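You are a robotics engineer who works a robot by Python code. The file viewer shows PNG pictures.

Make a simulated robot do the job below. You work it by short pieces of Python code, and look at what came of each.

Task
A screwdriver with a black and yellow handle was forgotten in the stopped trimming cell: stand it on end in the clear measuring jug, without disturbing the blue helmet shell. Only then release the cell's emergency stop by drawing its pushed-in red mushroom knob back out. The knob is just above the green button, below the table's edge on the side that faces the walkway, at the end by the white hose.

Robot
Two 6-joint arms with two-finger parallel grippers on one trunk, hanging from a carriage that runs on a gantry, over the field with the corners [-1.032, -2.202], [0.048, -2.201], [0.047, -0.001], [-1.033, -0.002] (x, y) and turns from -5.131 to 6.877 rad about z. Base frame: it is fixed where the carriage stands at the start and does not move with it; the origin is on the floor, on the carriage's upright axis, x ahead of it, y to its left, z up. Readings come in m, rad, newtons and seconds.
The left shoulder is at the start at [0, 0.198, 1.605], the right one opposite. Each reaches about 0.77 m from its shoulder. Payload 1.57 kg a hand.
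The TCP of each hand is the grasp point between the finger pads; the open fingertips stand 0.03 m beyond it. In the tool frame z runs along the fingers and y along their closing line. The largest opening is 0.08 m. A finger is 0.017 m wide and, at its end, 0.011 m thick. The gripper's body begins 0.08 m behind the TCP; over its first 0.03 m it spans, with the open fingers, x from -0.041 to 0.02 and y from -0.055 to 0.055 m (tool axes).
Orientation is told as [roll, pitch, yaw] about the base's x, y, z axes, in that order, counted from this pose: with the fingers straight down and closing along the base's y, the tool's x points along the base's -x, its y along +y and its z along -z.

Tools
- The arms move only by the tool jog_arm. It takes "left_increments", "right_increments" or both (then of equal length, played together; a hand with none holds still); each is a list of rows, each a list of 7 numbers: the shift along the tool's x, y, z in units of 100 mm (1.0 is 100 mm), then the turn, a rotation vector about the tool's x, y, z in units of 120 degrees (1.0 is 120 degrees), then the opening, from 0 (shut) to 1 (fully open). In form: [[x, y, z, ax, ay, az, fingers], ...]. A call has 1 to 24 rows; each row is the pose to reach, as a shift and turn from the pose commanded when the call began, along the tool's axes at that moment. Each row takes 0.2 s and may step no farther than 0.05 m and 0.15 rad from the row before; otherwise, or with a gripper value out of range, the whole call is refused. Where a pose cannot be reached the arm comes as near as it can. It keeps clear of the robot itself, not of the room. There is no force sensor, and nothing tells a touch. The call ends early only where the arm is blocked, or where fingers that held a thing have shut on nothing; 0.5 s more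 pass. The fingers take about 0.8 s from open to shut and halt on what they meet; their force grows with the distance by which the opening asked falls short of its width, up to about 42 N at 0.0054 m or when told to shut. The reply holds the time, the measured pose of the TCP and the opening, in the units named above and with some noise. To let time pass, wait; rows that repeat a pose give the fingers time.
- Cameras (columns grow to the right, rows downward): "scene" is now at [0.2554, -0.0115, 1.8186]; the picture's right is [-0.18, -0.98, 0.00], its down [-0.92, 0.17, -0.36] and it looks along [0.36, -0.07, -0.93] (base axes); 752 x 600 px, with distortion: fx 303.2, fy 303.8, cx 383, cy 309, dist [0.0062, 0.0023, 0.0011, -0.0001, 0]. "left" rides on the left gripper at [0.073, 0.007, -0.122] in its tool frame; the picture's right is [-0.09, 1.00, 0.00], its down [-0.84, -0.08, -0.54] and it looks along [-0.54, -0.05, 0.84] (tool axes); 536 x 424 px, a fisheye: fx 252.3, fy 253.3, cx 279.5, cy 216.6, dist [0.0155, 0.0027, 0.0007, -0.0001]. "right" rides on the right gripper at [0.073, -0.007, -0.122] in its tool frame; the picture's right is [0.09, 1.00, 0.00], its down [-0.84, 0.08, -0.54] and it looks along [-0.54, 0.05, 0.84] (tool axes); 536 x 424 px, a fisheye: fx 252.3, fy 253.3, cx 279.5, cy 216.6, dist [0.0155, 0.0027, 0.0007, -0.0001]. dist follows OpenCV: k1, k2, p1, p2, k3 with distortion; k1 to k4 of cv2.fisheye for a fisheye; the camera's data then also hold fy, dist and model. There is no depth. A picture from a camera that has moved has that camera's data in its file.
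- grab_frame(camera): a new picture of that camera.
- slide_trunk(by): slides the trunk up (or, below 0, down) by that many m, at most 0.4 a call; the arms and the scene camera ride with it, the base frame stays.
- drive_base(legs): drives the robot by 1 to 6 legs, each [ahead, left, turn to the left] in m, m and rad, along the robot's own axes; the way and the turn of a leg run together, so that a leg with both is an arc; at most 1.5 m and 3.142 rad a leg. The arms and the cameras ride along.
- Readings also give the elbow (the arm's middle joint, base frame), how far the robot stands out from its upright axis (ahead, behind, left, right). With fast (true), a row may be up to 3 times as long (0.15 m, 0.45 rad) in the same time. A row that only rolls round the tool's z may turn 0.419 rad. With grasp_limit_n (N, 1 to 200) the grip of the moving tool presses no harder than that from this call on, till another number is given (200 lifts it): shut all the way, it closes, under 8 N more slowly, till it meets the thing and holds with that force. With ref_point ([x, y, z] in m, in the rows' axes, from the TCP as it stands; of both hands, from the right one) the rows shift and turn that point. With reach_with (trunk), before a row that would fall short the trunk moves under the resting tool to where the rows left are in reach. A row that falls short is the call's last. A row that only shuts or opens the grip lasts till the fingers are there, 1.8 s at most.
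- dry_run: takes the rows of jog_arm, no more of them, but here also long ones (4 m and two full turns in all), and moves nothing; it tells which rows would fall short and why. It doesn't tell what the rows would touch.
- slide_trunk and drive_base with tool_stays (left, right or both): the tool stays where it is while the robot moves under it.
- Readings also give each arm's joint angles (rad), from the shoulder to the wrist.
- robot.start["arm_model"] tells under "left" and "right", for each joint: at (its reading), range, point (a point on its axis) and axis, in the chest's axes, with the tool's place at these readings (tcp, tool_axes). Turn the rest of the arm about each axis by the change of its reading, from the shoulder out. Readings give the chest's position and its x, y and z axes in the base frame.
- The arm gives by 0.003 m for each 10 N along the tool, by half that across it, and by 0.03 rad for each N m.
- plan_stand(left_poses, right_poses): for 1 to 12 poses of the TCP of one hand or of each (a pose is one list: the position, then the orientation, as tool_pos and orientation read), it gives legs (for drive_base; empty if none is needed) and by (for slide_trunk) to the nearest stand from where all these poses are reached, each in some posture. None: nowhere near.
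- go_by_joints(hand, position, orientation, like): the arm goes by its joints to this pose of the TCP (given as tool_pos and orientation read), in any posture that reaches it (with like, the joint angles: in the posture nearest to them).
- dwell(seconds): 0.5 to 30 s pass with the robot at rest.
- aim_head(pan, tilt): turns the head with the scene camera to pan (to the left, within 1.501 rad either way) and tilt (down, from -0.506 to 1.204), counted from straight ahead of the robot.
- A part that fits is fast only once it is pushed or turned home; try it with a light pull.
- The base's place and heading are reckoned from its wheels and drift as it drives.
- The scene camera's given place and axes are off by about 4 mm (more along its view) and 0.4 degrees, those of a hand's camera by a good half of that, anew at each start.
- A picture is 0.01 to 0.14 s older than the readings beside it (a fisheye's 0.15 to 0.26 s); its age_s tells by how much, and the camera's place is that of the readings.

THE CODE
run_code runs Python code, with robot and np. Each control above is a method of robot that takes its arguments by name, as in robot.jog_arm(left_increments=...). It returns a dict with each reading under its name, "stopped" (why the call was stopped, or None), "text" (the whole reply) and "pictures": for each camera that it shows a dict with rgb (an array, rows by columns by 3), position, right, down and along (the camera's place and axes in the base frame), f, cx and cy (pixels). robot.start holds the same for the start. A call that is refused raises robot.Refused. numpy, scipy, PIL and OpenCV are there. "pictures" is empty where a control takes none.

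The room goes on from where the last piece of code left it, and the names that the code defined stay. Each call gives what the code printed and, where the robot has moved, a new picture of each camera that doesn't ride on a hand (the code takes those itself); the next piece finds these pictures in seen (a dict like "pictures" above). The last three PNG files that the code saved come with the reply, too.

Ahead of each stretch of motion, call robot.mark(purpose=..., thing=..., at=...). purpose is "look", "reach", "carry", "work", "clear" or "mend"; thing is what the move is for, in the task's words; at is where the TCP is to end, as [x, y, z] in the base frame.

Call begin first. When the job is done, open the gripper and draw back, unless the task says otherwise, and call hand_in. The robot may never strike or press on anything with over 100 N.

Request:
begin()

```text
The code runs in /workdir/runs/start0.
time: 0.0
left_tool_pos: [0.3208, 0.1999, 0.9991]
left_orientation: [-0.001, -0.503, 0.002]
left_gripper_width: 0.0796
left_joint angles: [0.005, -0.115, 0.0, 1.381, 0.005, -0.766, -0.009]
left_elbow: [0.001, 0.1992, 1.2996]
right_tool_pos: [0.3794, -0.1206, 0.9977]
right_orientation: [0.001, -0.001, 0.0]
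right_gripper_width: 0.08
right_joint angles: [-0.209, 0.684, 0.0, 0.253, 0.0, -0.937, 0.209]
right_elbow: [0.2128, -0.1533, 1.3912]
trunk travel left (down, up): [-0.604, 0.032]
robot x, y, heading: [-0.0005, -0.0004, -0.004]
stands out: [0.423, 0.094, 0.263, 0.274]
chest position: [-0.0013, -0.0003, 1.6042]
chest axes: [[1.0, 0.0, 0.0], [0.0, 1.0, 0.0], [0.0, 0.0, 1.0]]
head pan, tilt: [-0.183, 1.201]
at 0 s; pictures: scene
```

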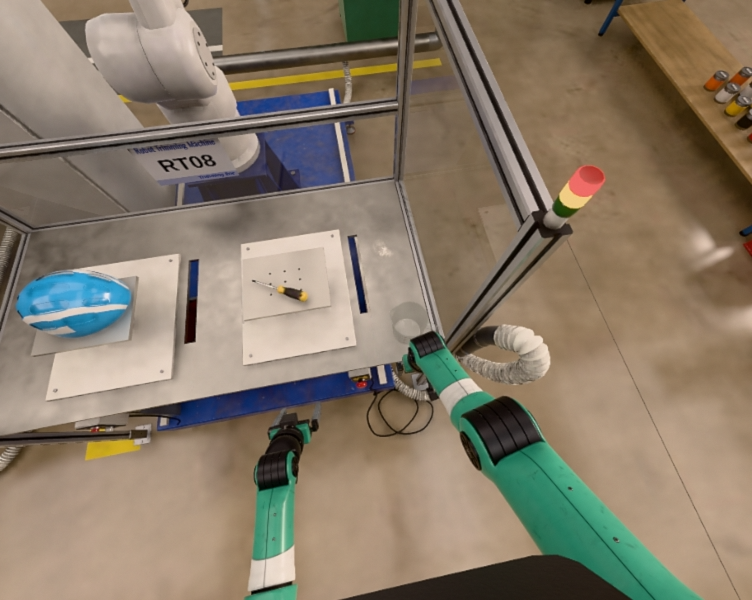

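```python
from PIL import Image
import cv2, json
print(robot.start.keys())
print(robot.start['arm_model'])
P={}
for c in ['scene','left','right']:
    r=robot.grab_frame(camera=c)
    p=r['pictures'][c]; P[c]=p
    print(c,{k:v for k,v in p.items() if k!='rgb'})
    im=Image.fromarray(p['rgb']); im=im.resize((im.width*2,im.height*2),Image.LANCZOS); im.save(f'{c}0.png')
print(r['text'])
```

```text
dict_keys(['stopped', 'text', 'time', 'left_tool_pos', 'left_orientation', 'left_gripper_width', 'left_joint angles', 'left_elbow', 'right_tool_pos', 'right_orientation', 'right_gripper_width', 'right_joint angles', 'right_elbow', 'trunk travel left (down, up)', 'robot x, y, heading', 'stands out', 'chest position', 'chest axes', 'head pan, tilt', 'pictures', 'arm_model'])
{'left': {'at': [0.00576, -0.11449, 0.0, 1.3809, 0.00454, -0.76585, -0.0089], 'range': [[-1.8675, 1.8675], [-1.15192, 2.16421], [0.0, 0.0], [0.03491, 2.56563], [-2.86234, 2.86234], [-0.95993, 2.00713], [-3.00197, 3.00197]], 'point': [[0.0, 0.1996, 0.0952], [0.0, 0.1996, 0.0], [-0.0104, 0.1995, -0.0903], [-0.0014, 0.1996, -0.3047], [0.0604, 0.1999, -0.3591], [0.2129, 0.2008, -0.407], [0.2465, 0.2008, -0.4685]], 'axis': [[0.0, 0.0, 1.0], [0.0058, -1.0, 0.0], [0.0, 0.0, 0.0], [0.0058, -1.0, 0.0], [-0.954, -0.0055, 0.2996], [0.0071, -1.0, 0.0043], [-0.4799, 0.0004, 0.8773]], 'slides': [False, False, False, False, False, False, False], 'tcp': [0.3209, 0.2007, -0.6044], 'tool_axes': [[-0.8773, 0.0006, -0.4799], [0.0007, 1.0, 0.0], [0.4799, -0.0004, -0.8773]]}, 'right': {'at': [-0.21031, 0.68487, 0.0, 0.25272, 0.0, -0.93724, 0.21014], 'range': [[-1.8675, 1.8675], [-1.15192, 2.16421], [0.0, 0.0], [0.03491, 2.56563], [-2.86234, 2.86234], [-0.95993, 2.00713], [-3.00197, 3.00197]], 'point': [[0.0, -0.1996, 0.0952], [0.0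, -0.1996, 0.0], [0.0562, -0.1876, -0.0704], [0.2127, -0.1542, -0.2135], [0.2526, -0.1457, -0.2849], [0.3787, -0.1188, -0.3795], [0.3787, -0.1188, -0.4495]], 'axis': [[0.0, 0.0, -1.0], [0.2087, -0.978, 0.0], [0.0, 0.0, 0.0], [0.2087, -0.978, 0.0], [0.7883, 0.1682, -0.5919], [0.2087, -0.978, 0.0], [0.0002, 0.0, -1.0]], 'slides': [False, False, False, False, False, False, False], 'tcp': [0.3787, -0.1188, -0.6045], 'tool_axes': [[-1.0, -0.0001, -0.0002], [-0.0001, 1.0, 0.0], [0.0002, 0.0, -1.0]]}}
scene {'position': array([ 0.2554, -0.0115,  1.8186]), 'right': array([-0.1815, -0.9834,  0.    ]), 'down': array([-0.9166,  0.1691, -0.3624]), 'along': array([ 0.3563, -0.0658, -0.932 ]), 'f': 303.2, 'cx': 383.0, 'cy': 309.0, 'fy': 303.8, 'dist': array([ 0.0062,  0.0023,  0.0011, -0.0001,  0.    ]), 'model': 'radial', 'age_s': 0.097}
left {'position': array([0.1995, 0.206 , 1.0705]), 'right': array([0.0807, 0.9957, 0.0448]), 'down': array([ 0.4741, -0.0778,  0.877 ]), 'along': array([ 0.8768, -0.0496, -0.4784]), 'f': 252.3, 'cx': 279.5, 'cy': 216.6, 'fy': 253.3, 'dist': array([ 0.0155,  0.0027,  0.0007, -0.0001]), 'model': 'fisheye', 'age_s': 0.207}
right {'position': array([ 0.3064, -0.127 ,  1.1216]), 'right': array([-9.320e-02,  9.956e-01, -6.000e-04]), 'down': array([0.8367, 0.0787, 0.5419]), 'along': array([ 0.5396,  0.05  , -0.8404]), 'f': 252.3, 'cx': 279.5, 'cy': 216.6, 'fy': 253.3, 'dist': array([ 0.0155,  0.0027,  0.0007, -0.0001]), 'model': 'fisheye', 'age_s': 0.194}
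taken
at 0 s; pictures: scene0.png, left0.png, right0.png
```

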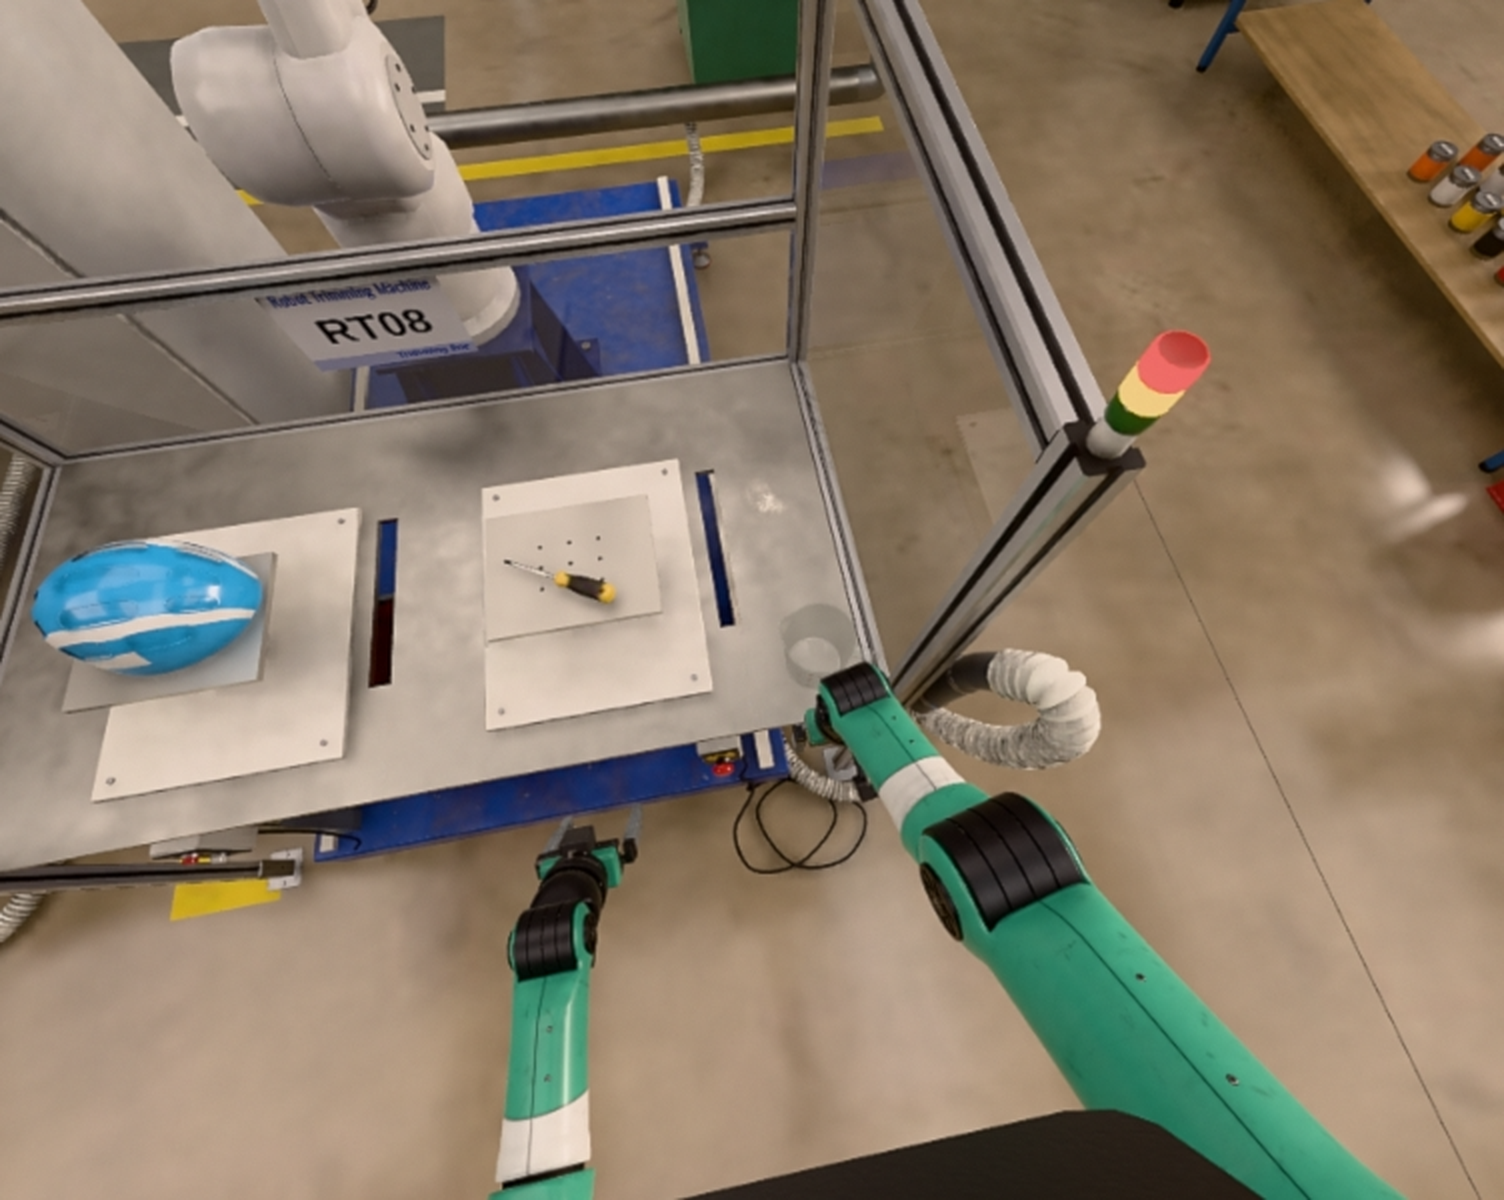

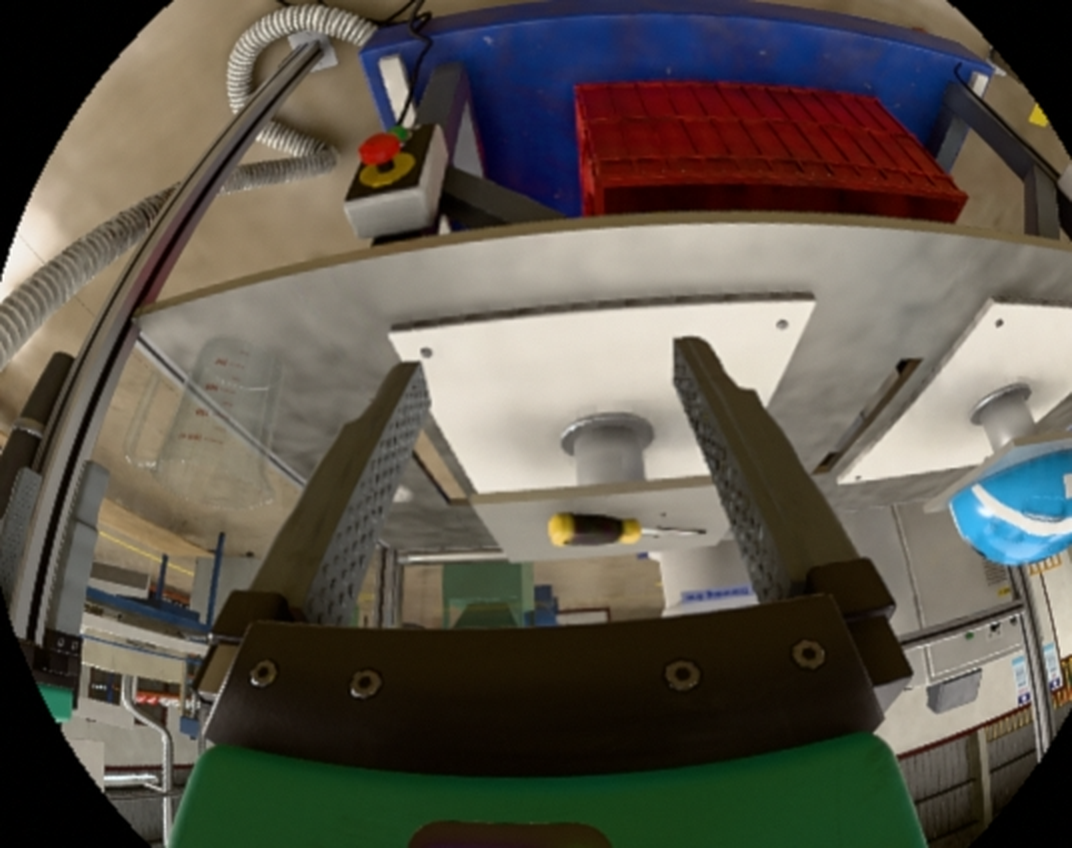

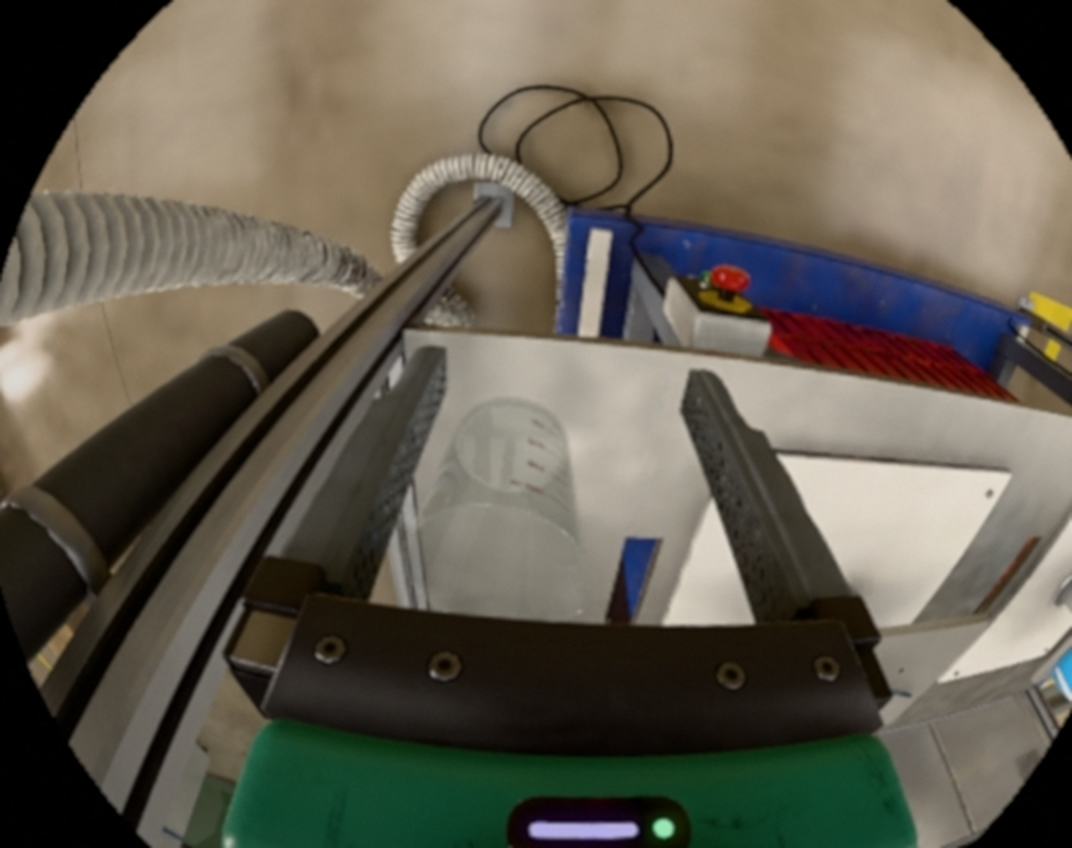

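```python
from scipy.spatial.transform import Rotation as Rot
from PIL import ImageDraw
def K(p): return np.array([[p['f'],0,p['cx']],[0,p['fy'],p['cy']],[0,0,1.]])
def Rc(p): return np.stack([p['right'],p['down'],p['along']],1)
def ray(p,uv):
    pt=np.array([[uv]],float)
    if p['model']=='fisheye':
        x=(uv[0]-p['cx'])/p['f']; y=(uv[1]-p['cy'])/p['fy']; td=np.hypot(x,y); t=td; k=p['dist']
        for _ in range(20): t=td/(1+k[0]*t**2+k[1]*t**4+k[2]*t**6+k[3]*t**8)
        d=np.array([np.sin(t)*x/td,np.sin(t)*y/td,np.cos(t)])
    else:
        u=cv2.undistortPoints(pt,K(p),p['dist'])[0,0]; d=np.array([u[0],u[1],1])
    d=Rc(p)@d
    return np.array(p['position']),d/np.linalg.norm(d)
def proj(p,X):
    X=np.atleast_2d(X); c=(X-p['position'])@Rc(p)
    if p['model']=='fisheye':
        r=np.hypot(c[:,0],c[:,1]); t=np.arctan2(r,c[:,2]); k=p['dist']
        td=t*(1+k[0]*t**2+k[1]*t**4+k[2]*t**6+k[3]*t**8)
        return np.stack([p['cx']+p['f']*td*c[:,0]/r,p['cy']+p['fy']*td*c[:,1]/r],1)
    return cv2.projectPoints(c,np.zeros(3),np.zeros(3),K(p),p['dist'])[0][:,0]
def tri(*obs):
    A=np.zeros((3,3));b=np.zeros(3);rs=[ray(p,uv) for p,uv in obs]
    for o,d in rs:
        M=np.eye(3)-np.outer(d,d);A+=M;b+=M@o
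    X=np.linalg.solve(A,b)
    return X.round(4),[round(float(np.linalg.norm(np.cross(X-o,d))),4) for o,d in rs]
def onz(p,uv,z):
    o,d=ray(p,uv); return (o+d*(z-o[2])/d[2]).round(4)
def crop(p,box,name,s=8,pts=None,gain=None,grid=10):
    a=p['rgb']
    x0,y0,x1,y1=box
    a=a[y0:y1,x0:x1].astype(float)
    if gain:
        lo,hi=np.percentile(a,gain); a=(a-lo)/(hi-lo)*255
    im=Image.fromarray(np.clip(a,0,255).astype(np.uint8)).resize(((x1-x0)*s,(y1-y0)*s),Image.BICUBIC)
    d=ImageDraw.Draw(im)
    for x in range((x0//grid+1)*grid,x1,grid):
        X=(x-x0+.5)*s; d.line([X,0,X,8],fill=(255,0,255)); d.text((X+2,8),str(x),fill=(255,0,255))
    for y in range((y0//grid+1)*grid,y1,grid):
        Y=(y-y0+.5)*s; d.line([0,Y,8,Y],fill=(255,0,255)); d.text((10,Y-4),str(y),fill=(255,0,255))
    if pts is not None:
        for u,v in pts:
            X=(u-x0+.5)*s;Y=(v-y0+.5)*s; d.ellipse([X-1.5,Y-1.5,X+1.5,Y+1.5],fill=(0,255,255))
    im.save(name)
def avg(c,n=6):
    ps=[robot.grab_frame(camera=c)['pictures'][c] for _ in range(n)]
    p=dict(ps[-1]); p['rgb']=np.mean([q['rgb'] for q in ps],0).round().astype(np.uint8)
    for k in ['position','right','down','along']: p[k]=np.mean([q[k] for q in ps],0)
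    return p
for c in P: P[c]=avg(c)
S0,L0,R0=P['scene'],P['left'],P['right']
crop(S0,(230,225,370,375),'a.png',7)
crop(L0,(230,200,380,300),'b.png',7)
crop(S0,(340,280,460,410),'c.png',8)
print([P[c]['position'] for c in P])
```

```text
[array([ 0.2554, -0.0115,  1.8186]), array([0.1995, 0.206 , 1.0705]), array([ 0.3064, -0.127 ,  1.1216])]
at 0 s; pictures: a.png, b.png, c.png
```

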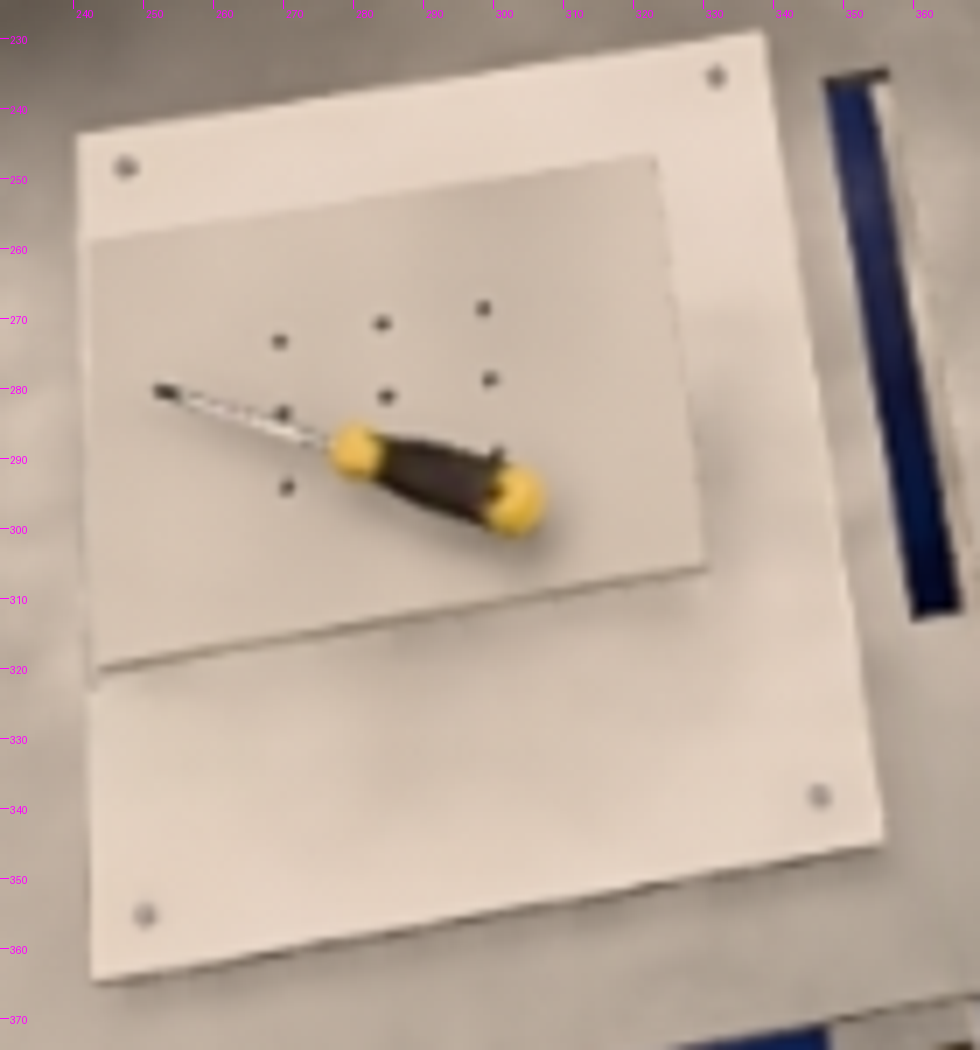

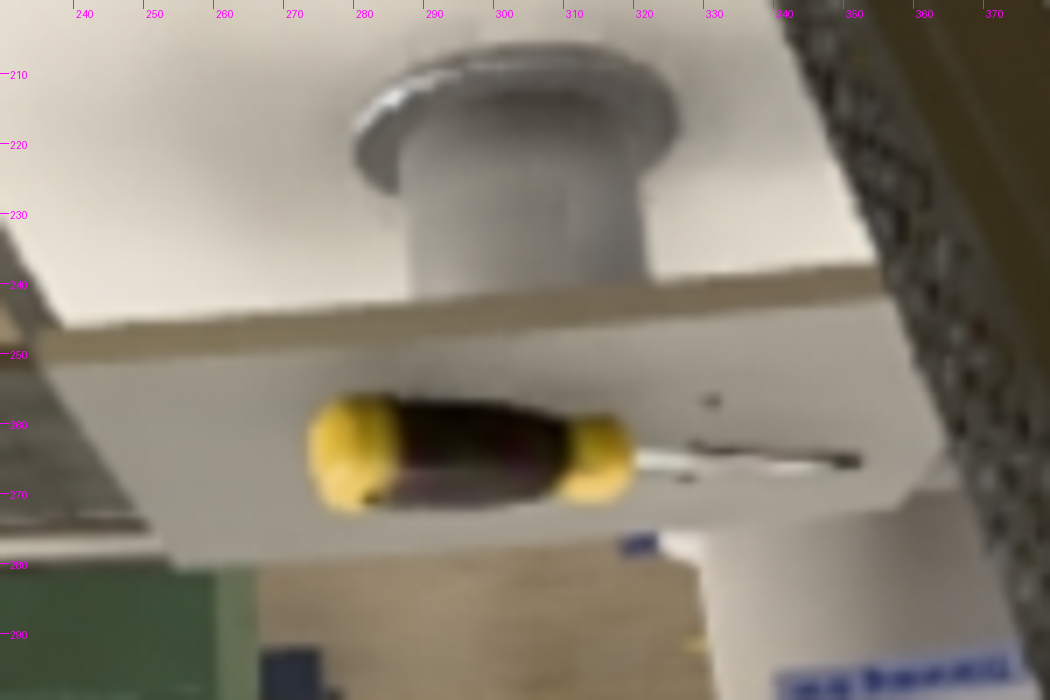

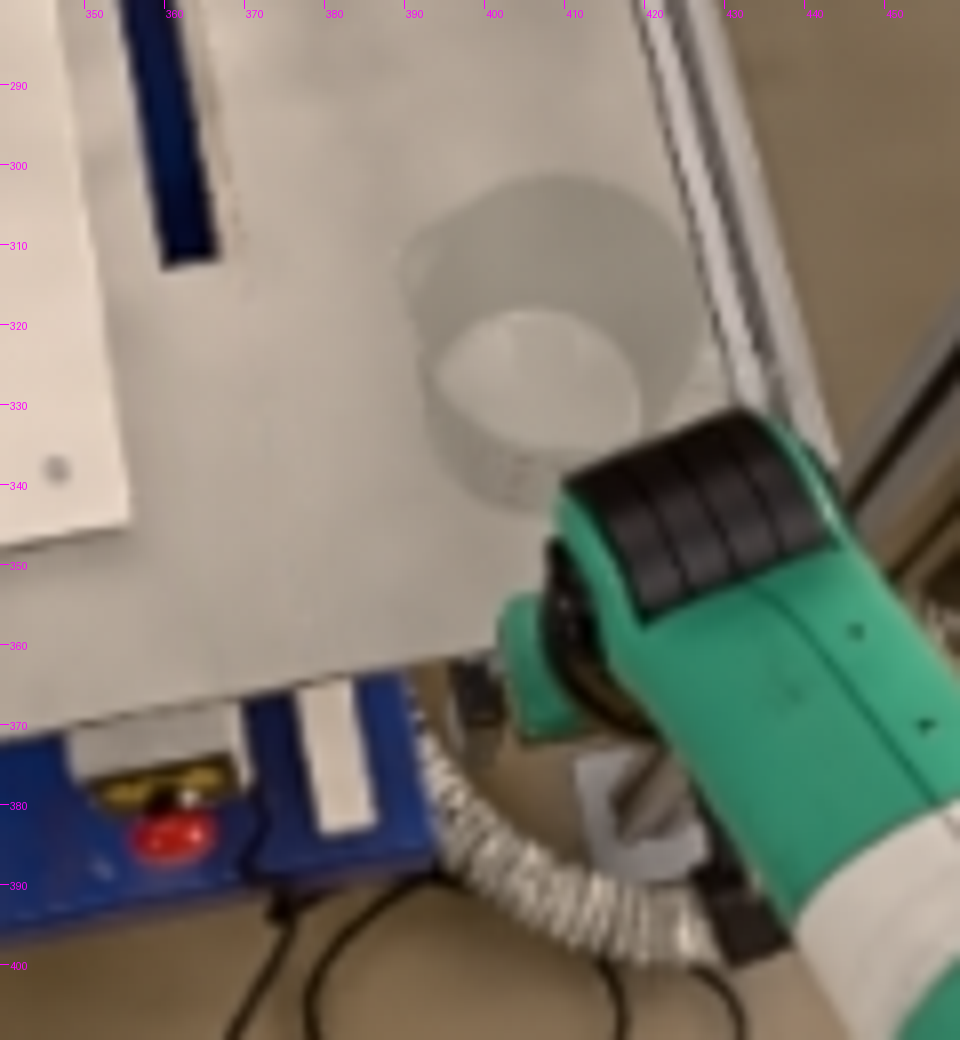

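```python
crop(L0,(50,145,230,275),'a.png',6,gain=(2,98))
crop(R0,(190,150,310,320),'b.png',6,gain=(15,98))
crop(L0,(160,50,240,130),'c1.png',8)
crop(R0,(320,115,400,195),'c2.png',8)
im=Image.new('RGB',(1280,640)); im.paste(Image.open('c1.png'),(0,0)); im.paste(Image.open('c2.png'),(640,0)); 
import os; os.remove('c1.png'); os.remove('c2.png')
im.save('c.png')
print('tip',tri((S0,(251.3,280.1)),(L0,(352.5,265.4))))
print('neck',tri((S0,(280.4,289)),(L0,(314.5,265))))
print('butt',tri((S0,(303,296)),(L0,(280,264.3))))
print('plate near right',tri((S0,(330.4,305.3)),(L0,(236.3,251.7))))
print('plate far right',tri((S0,(323.2,246.7)),(L0,(254.5,281))))
print('bolt nr',tri((S0,(346.6,338.2)),(L0,(213,176))))
print('bolt nl',tri((S0,(250.3,355.2)),(L0,(391,162)),(R0,(494.5,246.3))))
print('knob',tri((S0,(361,384)),(L0,(189.5,74.5)),(R0,(365,139))))
```

```text
tip (array([0.791 , 0.3437, 0.8984]), [0.0016, 0.0016])
neck (array([0.7365, 0.2466, 0.9051]), [0.001, 0.001])
butt (array([0.6947, 0.1735, 0.911 ]), [0.0005, 0.0005])
plate near right (array([0.6537, 0.0914, 0.8931]), [0.0004, 0.0004])
plate far right (array([0.8794, 0.0889, 0.8961]), [0.0001, 0.0001])
bolt nr (array([0.5693, 0.0614, 0.7689]), [0.0017, 0.0017])
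bolt nl (array([0.5632, 0.4041, 0.7768]), [0.007, 0.0046, 0.0048])
knob (array([0.413 , 0.0454, 0.6535]), [0.0068, 0.0057, 0.0046])
at 0 s; pictures: a.png, b.png, c.png
```

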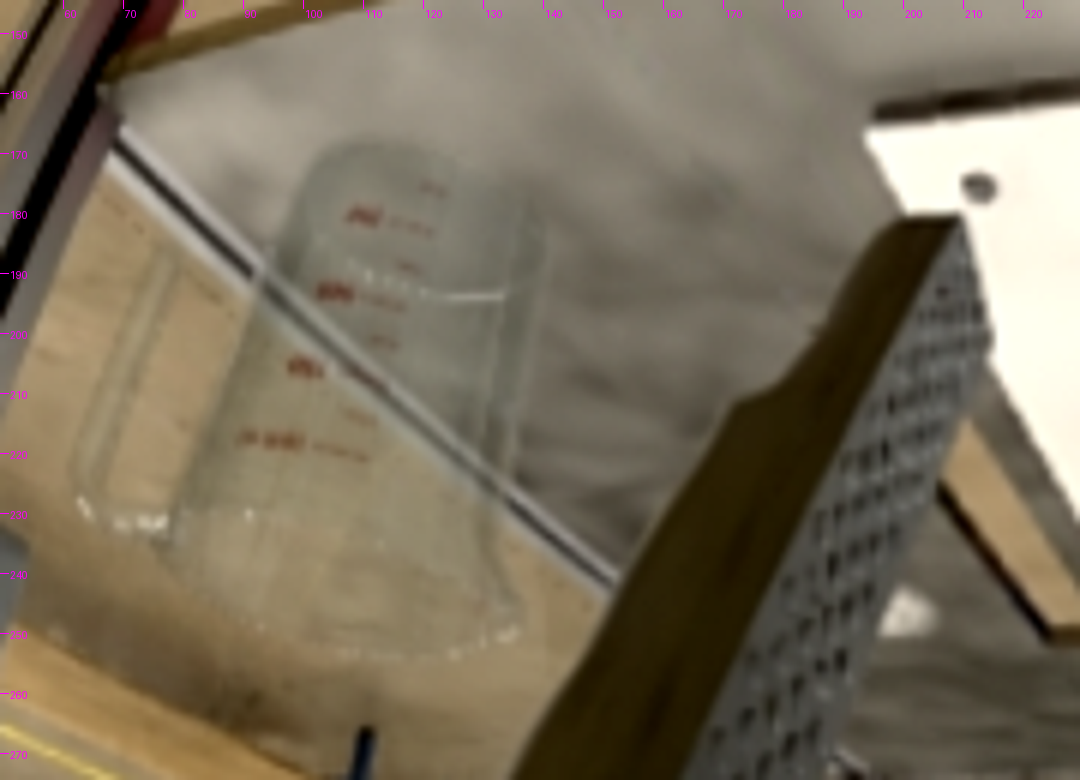

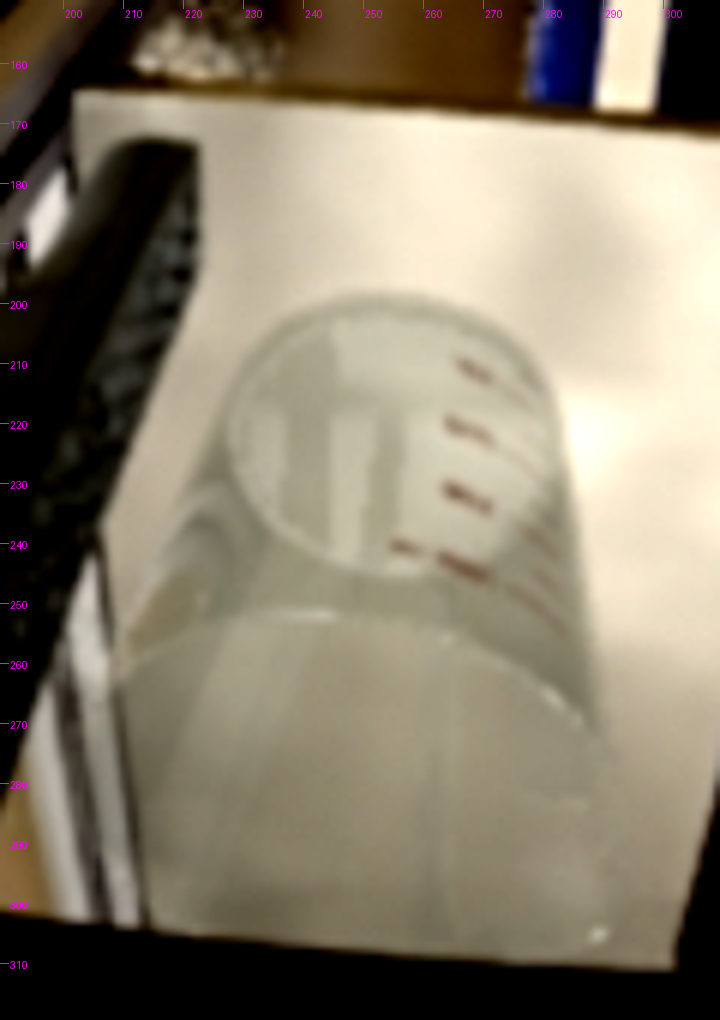

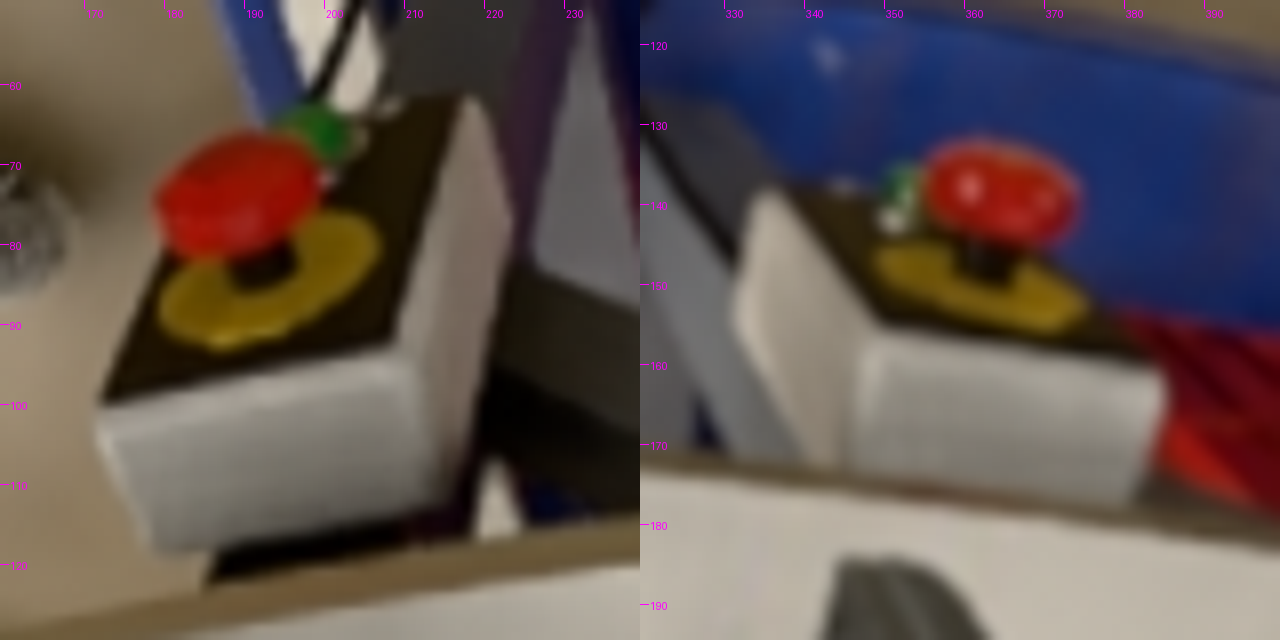

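```python
crop(R0,(290,200,536,380),'a.png',5)
crop(L0,(370,130,536,290),'b.png',6)
crop(S0,(130,240,270,400),'c.png',6)
ob={'S':(S0,(361,384)),'L':(L0,(189.3,74)),'R':(R0,(364.7,138.6))}
for a,b in ['SL','SR','LR']: print(a,b,tri(ob[a],ob[b]))
ob={'S':(S0,(250.3,355.2)),'L':(L0,(391,162)),'R':(R0,(494.5,246.3))}
for a,b in ['SL','SR','LR']: print(a,b,tri(ob[a],ob[b]))
```

```text
S L (array([0.4183, 0.0405, 0.6352]), [0.0042, 0.0042])
S R (array([0.4126, 0.0426, 0.6694]), [0.0043, 0.0043])
L R (array([0.4079, 0.0469, 0.6564]), [0.0034, 0.0034])
S L (array([0.5716, 0.4082, 0.7642]), [0.0036, 0.0036])
S R (array([0.5615, 0.3974, 0.7857]), [0.0046, 0.0046])
L R (array([0.559 , 0.4051, 0.7783]), [0.0029, 0.0029])
at 0 s; pictures: a.png, b.png, c.png
```

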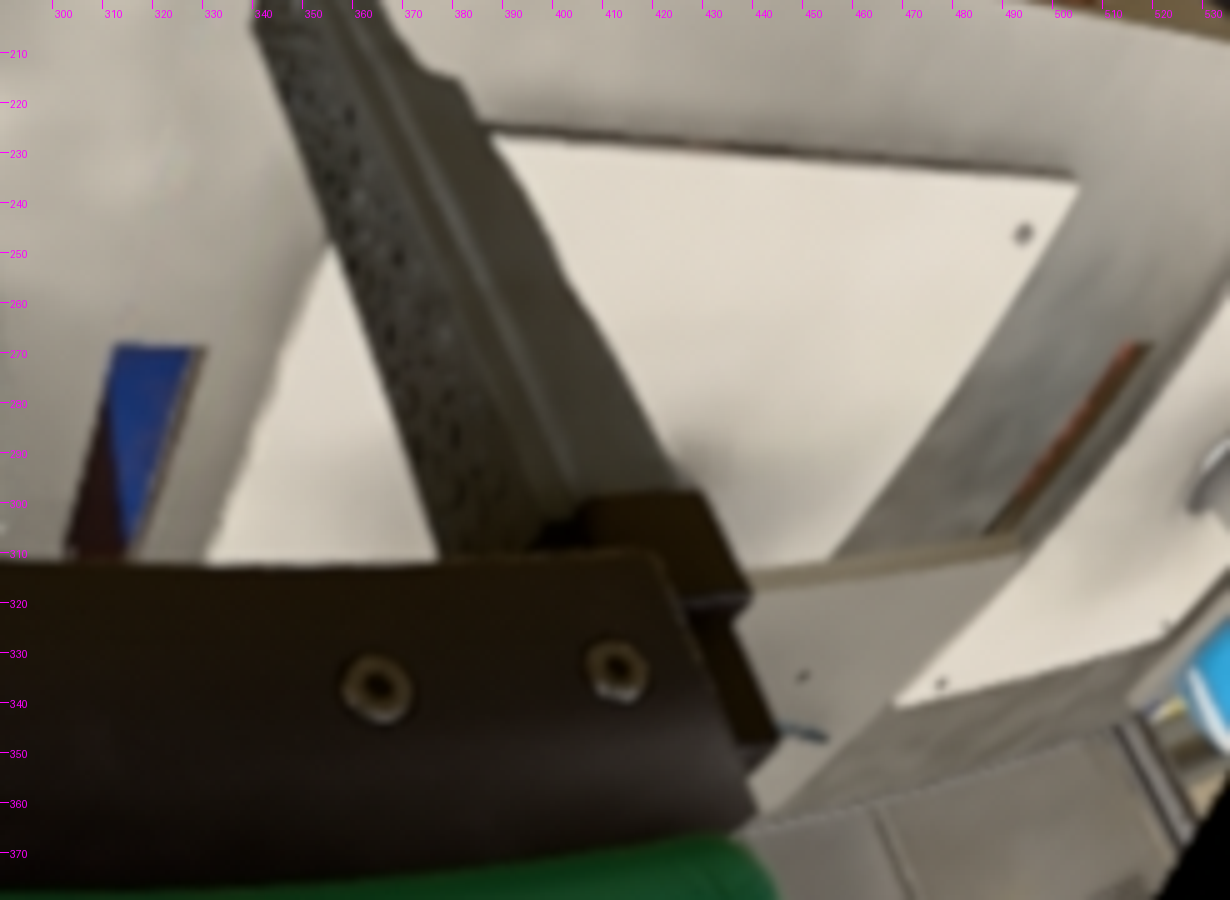

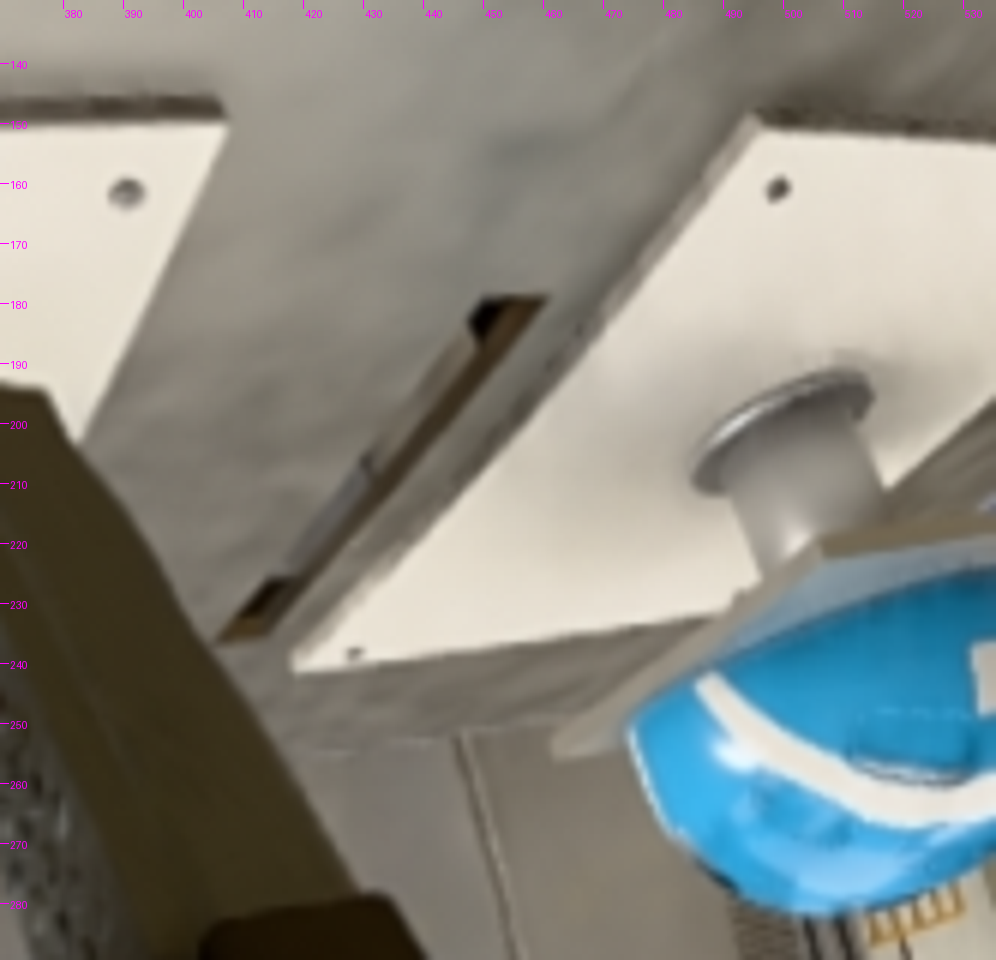

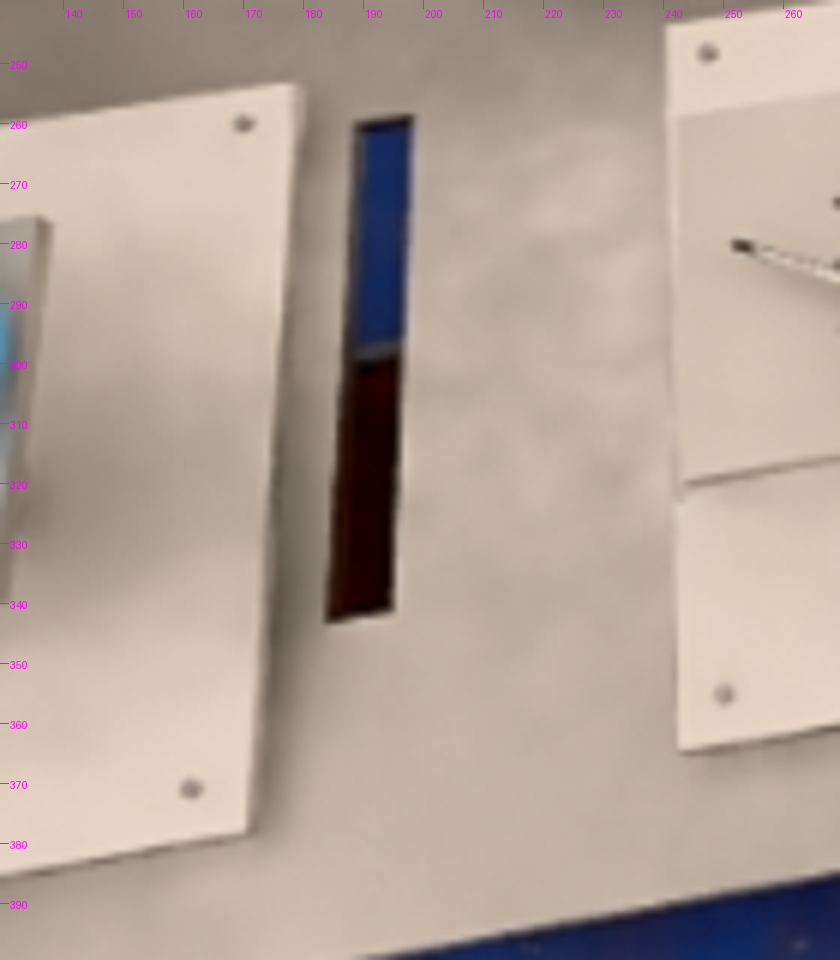

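```python
from scipy.optimize import least_squares
def adj(p,e):
    q=dict(p); R=Rc(p); U,_,Vt=np.linalg.svd(R); R=U@Vt
    q['position']=p['position']+R@e[:3]; R=R@Rot.from_rotvec(e[3:6]).as_matrix()
    q['right'],q['down'],q['along']=R.T; return q
cams={'S':S0,'L':L0,'R':R0}
OBS={
'tip':{'S':(251.3,280.1),'L':(352.5,265.4),'R':(455,347.2)},
'neck':{'S':(280.4,289),'L':(314.5,265)},
'butt':{'S':(303,296),'L':(280,264.3)},
'p_nr':{'S':(330.4,305.3),'L':(236.3,251.7)},
'p_fr':{'S':(323.2,246.7),'L':(254.5,281)},
'p_h':{'S':(270.6,294),'L':(331.2,256.8),'R':(450.1,334.7)},
'b_nr':{'S':(346.6,338.2),'L':(212.7,175.5)},
'b_nl':{'S':(250.3,355.2),'L':(390.6,161.6),'R':(494.1,246.3)},
'b_2nr':{'S':(161.3,371),'L':(499.2,161)},
'b_2fr':{'S':(170.1,260.1),'L':(428.6,238.4),'R':(477.7,336.3)},
'c_nl':{'S':(242.6,364.5),'L':(407.7,149.8),'R':(505.6,236.2)},
'c_nr':{'S':(355.8,344.7),'L':(193,165.8)},
't_s1':{'S':(183.6,343.3),'L':(461.2,178.8),'R':(520.5,267.8)},
't_s2':{'S':(359.7,313.2),'R':(331,268.7)},
't_s3':{'S':(366.9,312),'R':(312,268.4)},
't_c':{'L':(65.5,159),'R':(201.6,164.5)},
'knob':{'S':(361,384),'L':(189.3,74),'R':(364.7,138.6)},
'ring':{'L':(193,84.3),'R':(362,150)},
'box_tr':{'L':(172,100),'R':(347.7,155.5)},
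'box_tl':{'L':(209.5,93),'R':(384.5,160.7)},
'jugb':{'S':(406.4,330.5),'R':(254.8,222.8)},
'spout':{'S':(389.7,311),'L':(135.5,249.5),'R':(290,305.5)},
}
names=list(OBS); X0=np.array([tri(*[(cams[c],uv) for c,uv in OBS[n].items()])[0] for n in names])
sig={'S':[.004,.004,.007,.007,.007,.007],'L':[.003,.003,.004,.005,.005,.005],'R':[.003,.003,.004,.005,.005,.005]}
def res(v):
    E=v[:18].reshape(3,6);X=v[18:].reshape(-1,3); cs={c:adj(cams[c],E[i]) for i,c in enumerate('SLR')}
    r=[]
    for n,x in zip(names,X):
        for c,uv in OBS[n].items(): r+=list((proj(cs[c],x)[0]-uv)/(0.4 if n[:2] in('b_','p_','c_') else 0.8))
    for i,c in enumerate('SLR'): r+=list(E[i]/sig[c])
    for g in ['p_','b_','c_','t_']:
        z=np.array([x[2] for n,x in zip(names,X) if n.startswith(g)]); r+=list((z-z.mean())/0.0005)
    return np.array(r)
s=least_squares(res,np.r_[np.zeros(18),X0.ravel()],loss='soft_l1')
E=s.x[:18].reshape(3,6);print(E.round(4),s.cost)
Sa,La,Ra=[adj(cams[c],E[i]) for i,c in enumerate('SLR')]
XX=dict(zip(names,s.x[18:].reshape(-1,3)))
ca={'S':Sa,'L':La,'R':Ra}
for n in names: print(n,XX[n].round(4),[ (proj(ca[c],XX[n])[0]-uv).round(1).tolist() for c,uv in OBS[n].items()])
```

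```text
[[-0.0017  0.0021 -0.0022 -0.007  -0.0014 -0.0008]
 [ 0.0005  0.0018  0.0042  0.0006  0.0032  0.0038]
 [-0.0013 -0.0017 -0.0004  0.0011 -0.0008 -0.0009]] 8.860742656165673
tip [0.7778 0.3432 0.9038] [[0.3, 0.0], [0.2, -0.2], [0.1, 0.2]]
neck [0.7239 0.2479 0.9105] [[0.2, -0.0], [0.1, 0.0]]
butt [0.6829 0.1765 0.9158] [[0.0, 0.0], [0.0, 0.0]]
p_nr [0.6427 0.0967 0.8982] [[-0.5, -0.1], [-0.2, -0.1]]
p_fr [0.8677 0.0934 0.8983] [[0.0, -0.1], [0.0, -0.3]]
p_h [0.7173 0.2849 0.8981] [[0.0, 0.2], [0.0, 0.2], [-0.0, 0.1]]
b_nr [0.558  0.0671 0.7784] [[-0.0, -0.1], [-0.0, -0.0]]
b_nl [0.5586 0.4038 0.7784] [[0.0, -0.1], [-0.0, 0.1], [0.1, -0.1]]
b_2nr [0.5587 0.7017 0.7784] [[-0.0, -0.0], [-0.0, -0.0]]
b_2fr [0.9946 0.7008 0.7784] [[0.0, -0.0], [0.0, 0.0], [-0.0, -0.0]]
c_nl [0.5309 0.433  0.7742] [[-0.2, 0.2], [-0.0, 0.1], [-0.2, -0.1]]
c_nr [0.5289 0.0376 0.7742] [[0.3, 0.2], [0.1, 0.1]]
t_s1 [0.6502 0.6421 0.7617] [[0.2, -0.1], [0.2, -0.1], [0.0, 0.2]]
t_s2 [0.6488 0.0073 0.7617] [[-0.0, -0.0], [-0.0, -0.0]]
t_s3 [ 0.6499 -0.0305  0.7617] [[2.7, -0.8], [0.6, -0.2]]
t_c [ 0.4508 -0.2372  0.7617] [[0.0, 0.0], [-0.0, -0.0]]
knob [0.4098 0.0476 0.6528] [[-0.1, -0.2], [-0.1, -0.1], [0.1, 0.1]]
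ring [0.4339 0.0473 0.652 ] [[-0.0, -0.0], [0.0, 0.0]]
box_tr [0.4396 0.0102 0.6836] [[0.0, 0.1], [-0.0, -0.1]]
box_tl [0.438  0.0842 0.6881] [[-0.1, -0.1], [0.0, 0.1]]
jugb [ 0.5519 -0.1489  0.7614] [[-0.2, 0.1], [-0.1, 0.0]]
spout [ 0.5829 -0.0887  0.9084] [[-0.6, 0.4], [0.1, 0.1], [-0.3, 0.0]]
at 0 s; pictures: none, as the robot has not moved
```

```python
def circ(c,r,n=60):
    t=np.linspace(0,2*np.pi,n,endpoint=False); return np.c_[c[0]+r*np.cos(t),c[1]+r*np.sin(t),np.full(n,c[2])]
rimS=[(409,301.2),(418,303.3),(424,308.5),(427.3,318),(425.5,326),(420,333),(408,335.8),(399,333),(393,326),(391,319),(400,303.6)]
rimR=[(209,263),(220,256),(230,253),(242,251.7),(254,253),(264,255.7),(275,261),(282,266.3),(286,271)]
rimL=[(77,236),(78.5,241),(85,245.5),(93,249.3),(104,252.5),(112,253.3),(120,253.6),(91,230),(84,231)]
def rr(v):
    out=[]
    C=circ(v[:3],v[3],1500)
    for p,pts in((Sa,rimS),(Ra,rimR),(La,rimL[:7])):
        q=proj(p,C)
        out+=[np.min(np.linalg.norm(q-np.array(uv),axis=1)) for uv in pts]
    return out
s2=least_squares(rr,[.552,-.149,.908,.055],diff_step=1e-3,loss='soft_l1');print(s2.x,np.round(s2.fun,1))
for uv in [(227,222),(283,222),(255,198),(255,245.5)]: print(onz(Ra,uv,.762))
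C=np.r_[circ(s2.x[:3],s2.x[3]),circ([s2.x[0],s2.x[1],.762],.047)]
crop(L0,(50,145,230,275),'a.png',6,gain=(2,98),pts=proj(La,C))
crop(R0,(190,150,310,320),'b.png',6,gain=(15,98),pts=proj(Ra,C))
post=np.array([[x,y,z] for x,y in[(.45,-.237),(.41,-.237),(.41,-.277),(.49,-.237)] for z in np.arange(0,1.55,.05)])
crop(S0,(370,150,620,420),'c.png',4,pts=proj(Sa,np.r_[C,post]))
```

```text
[ 0.55023338 -0.14797062  0.90653248  0.05741866] [0.  0.3 0.2 0.  0.1 0.6 0.5 0.8 0.4 0.3 0.2 0.1 0.2 0.2 0.2 0.1 0.1 0.1
 0.1 0.4 1.5 0.5 0.4 0.5 0.3 0.4 0.5]
[ 0.5546 -0.1974  0.762 ]
[ 0.5452 -0.1005  0.762 ]
[ 0.503  -0.1504  0.762 ]
[ 0.6018 -0.1465  0.762 ]
at 0 s; pictures: a.png, b.png, c.png
```

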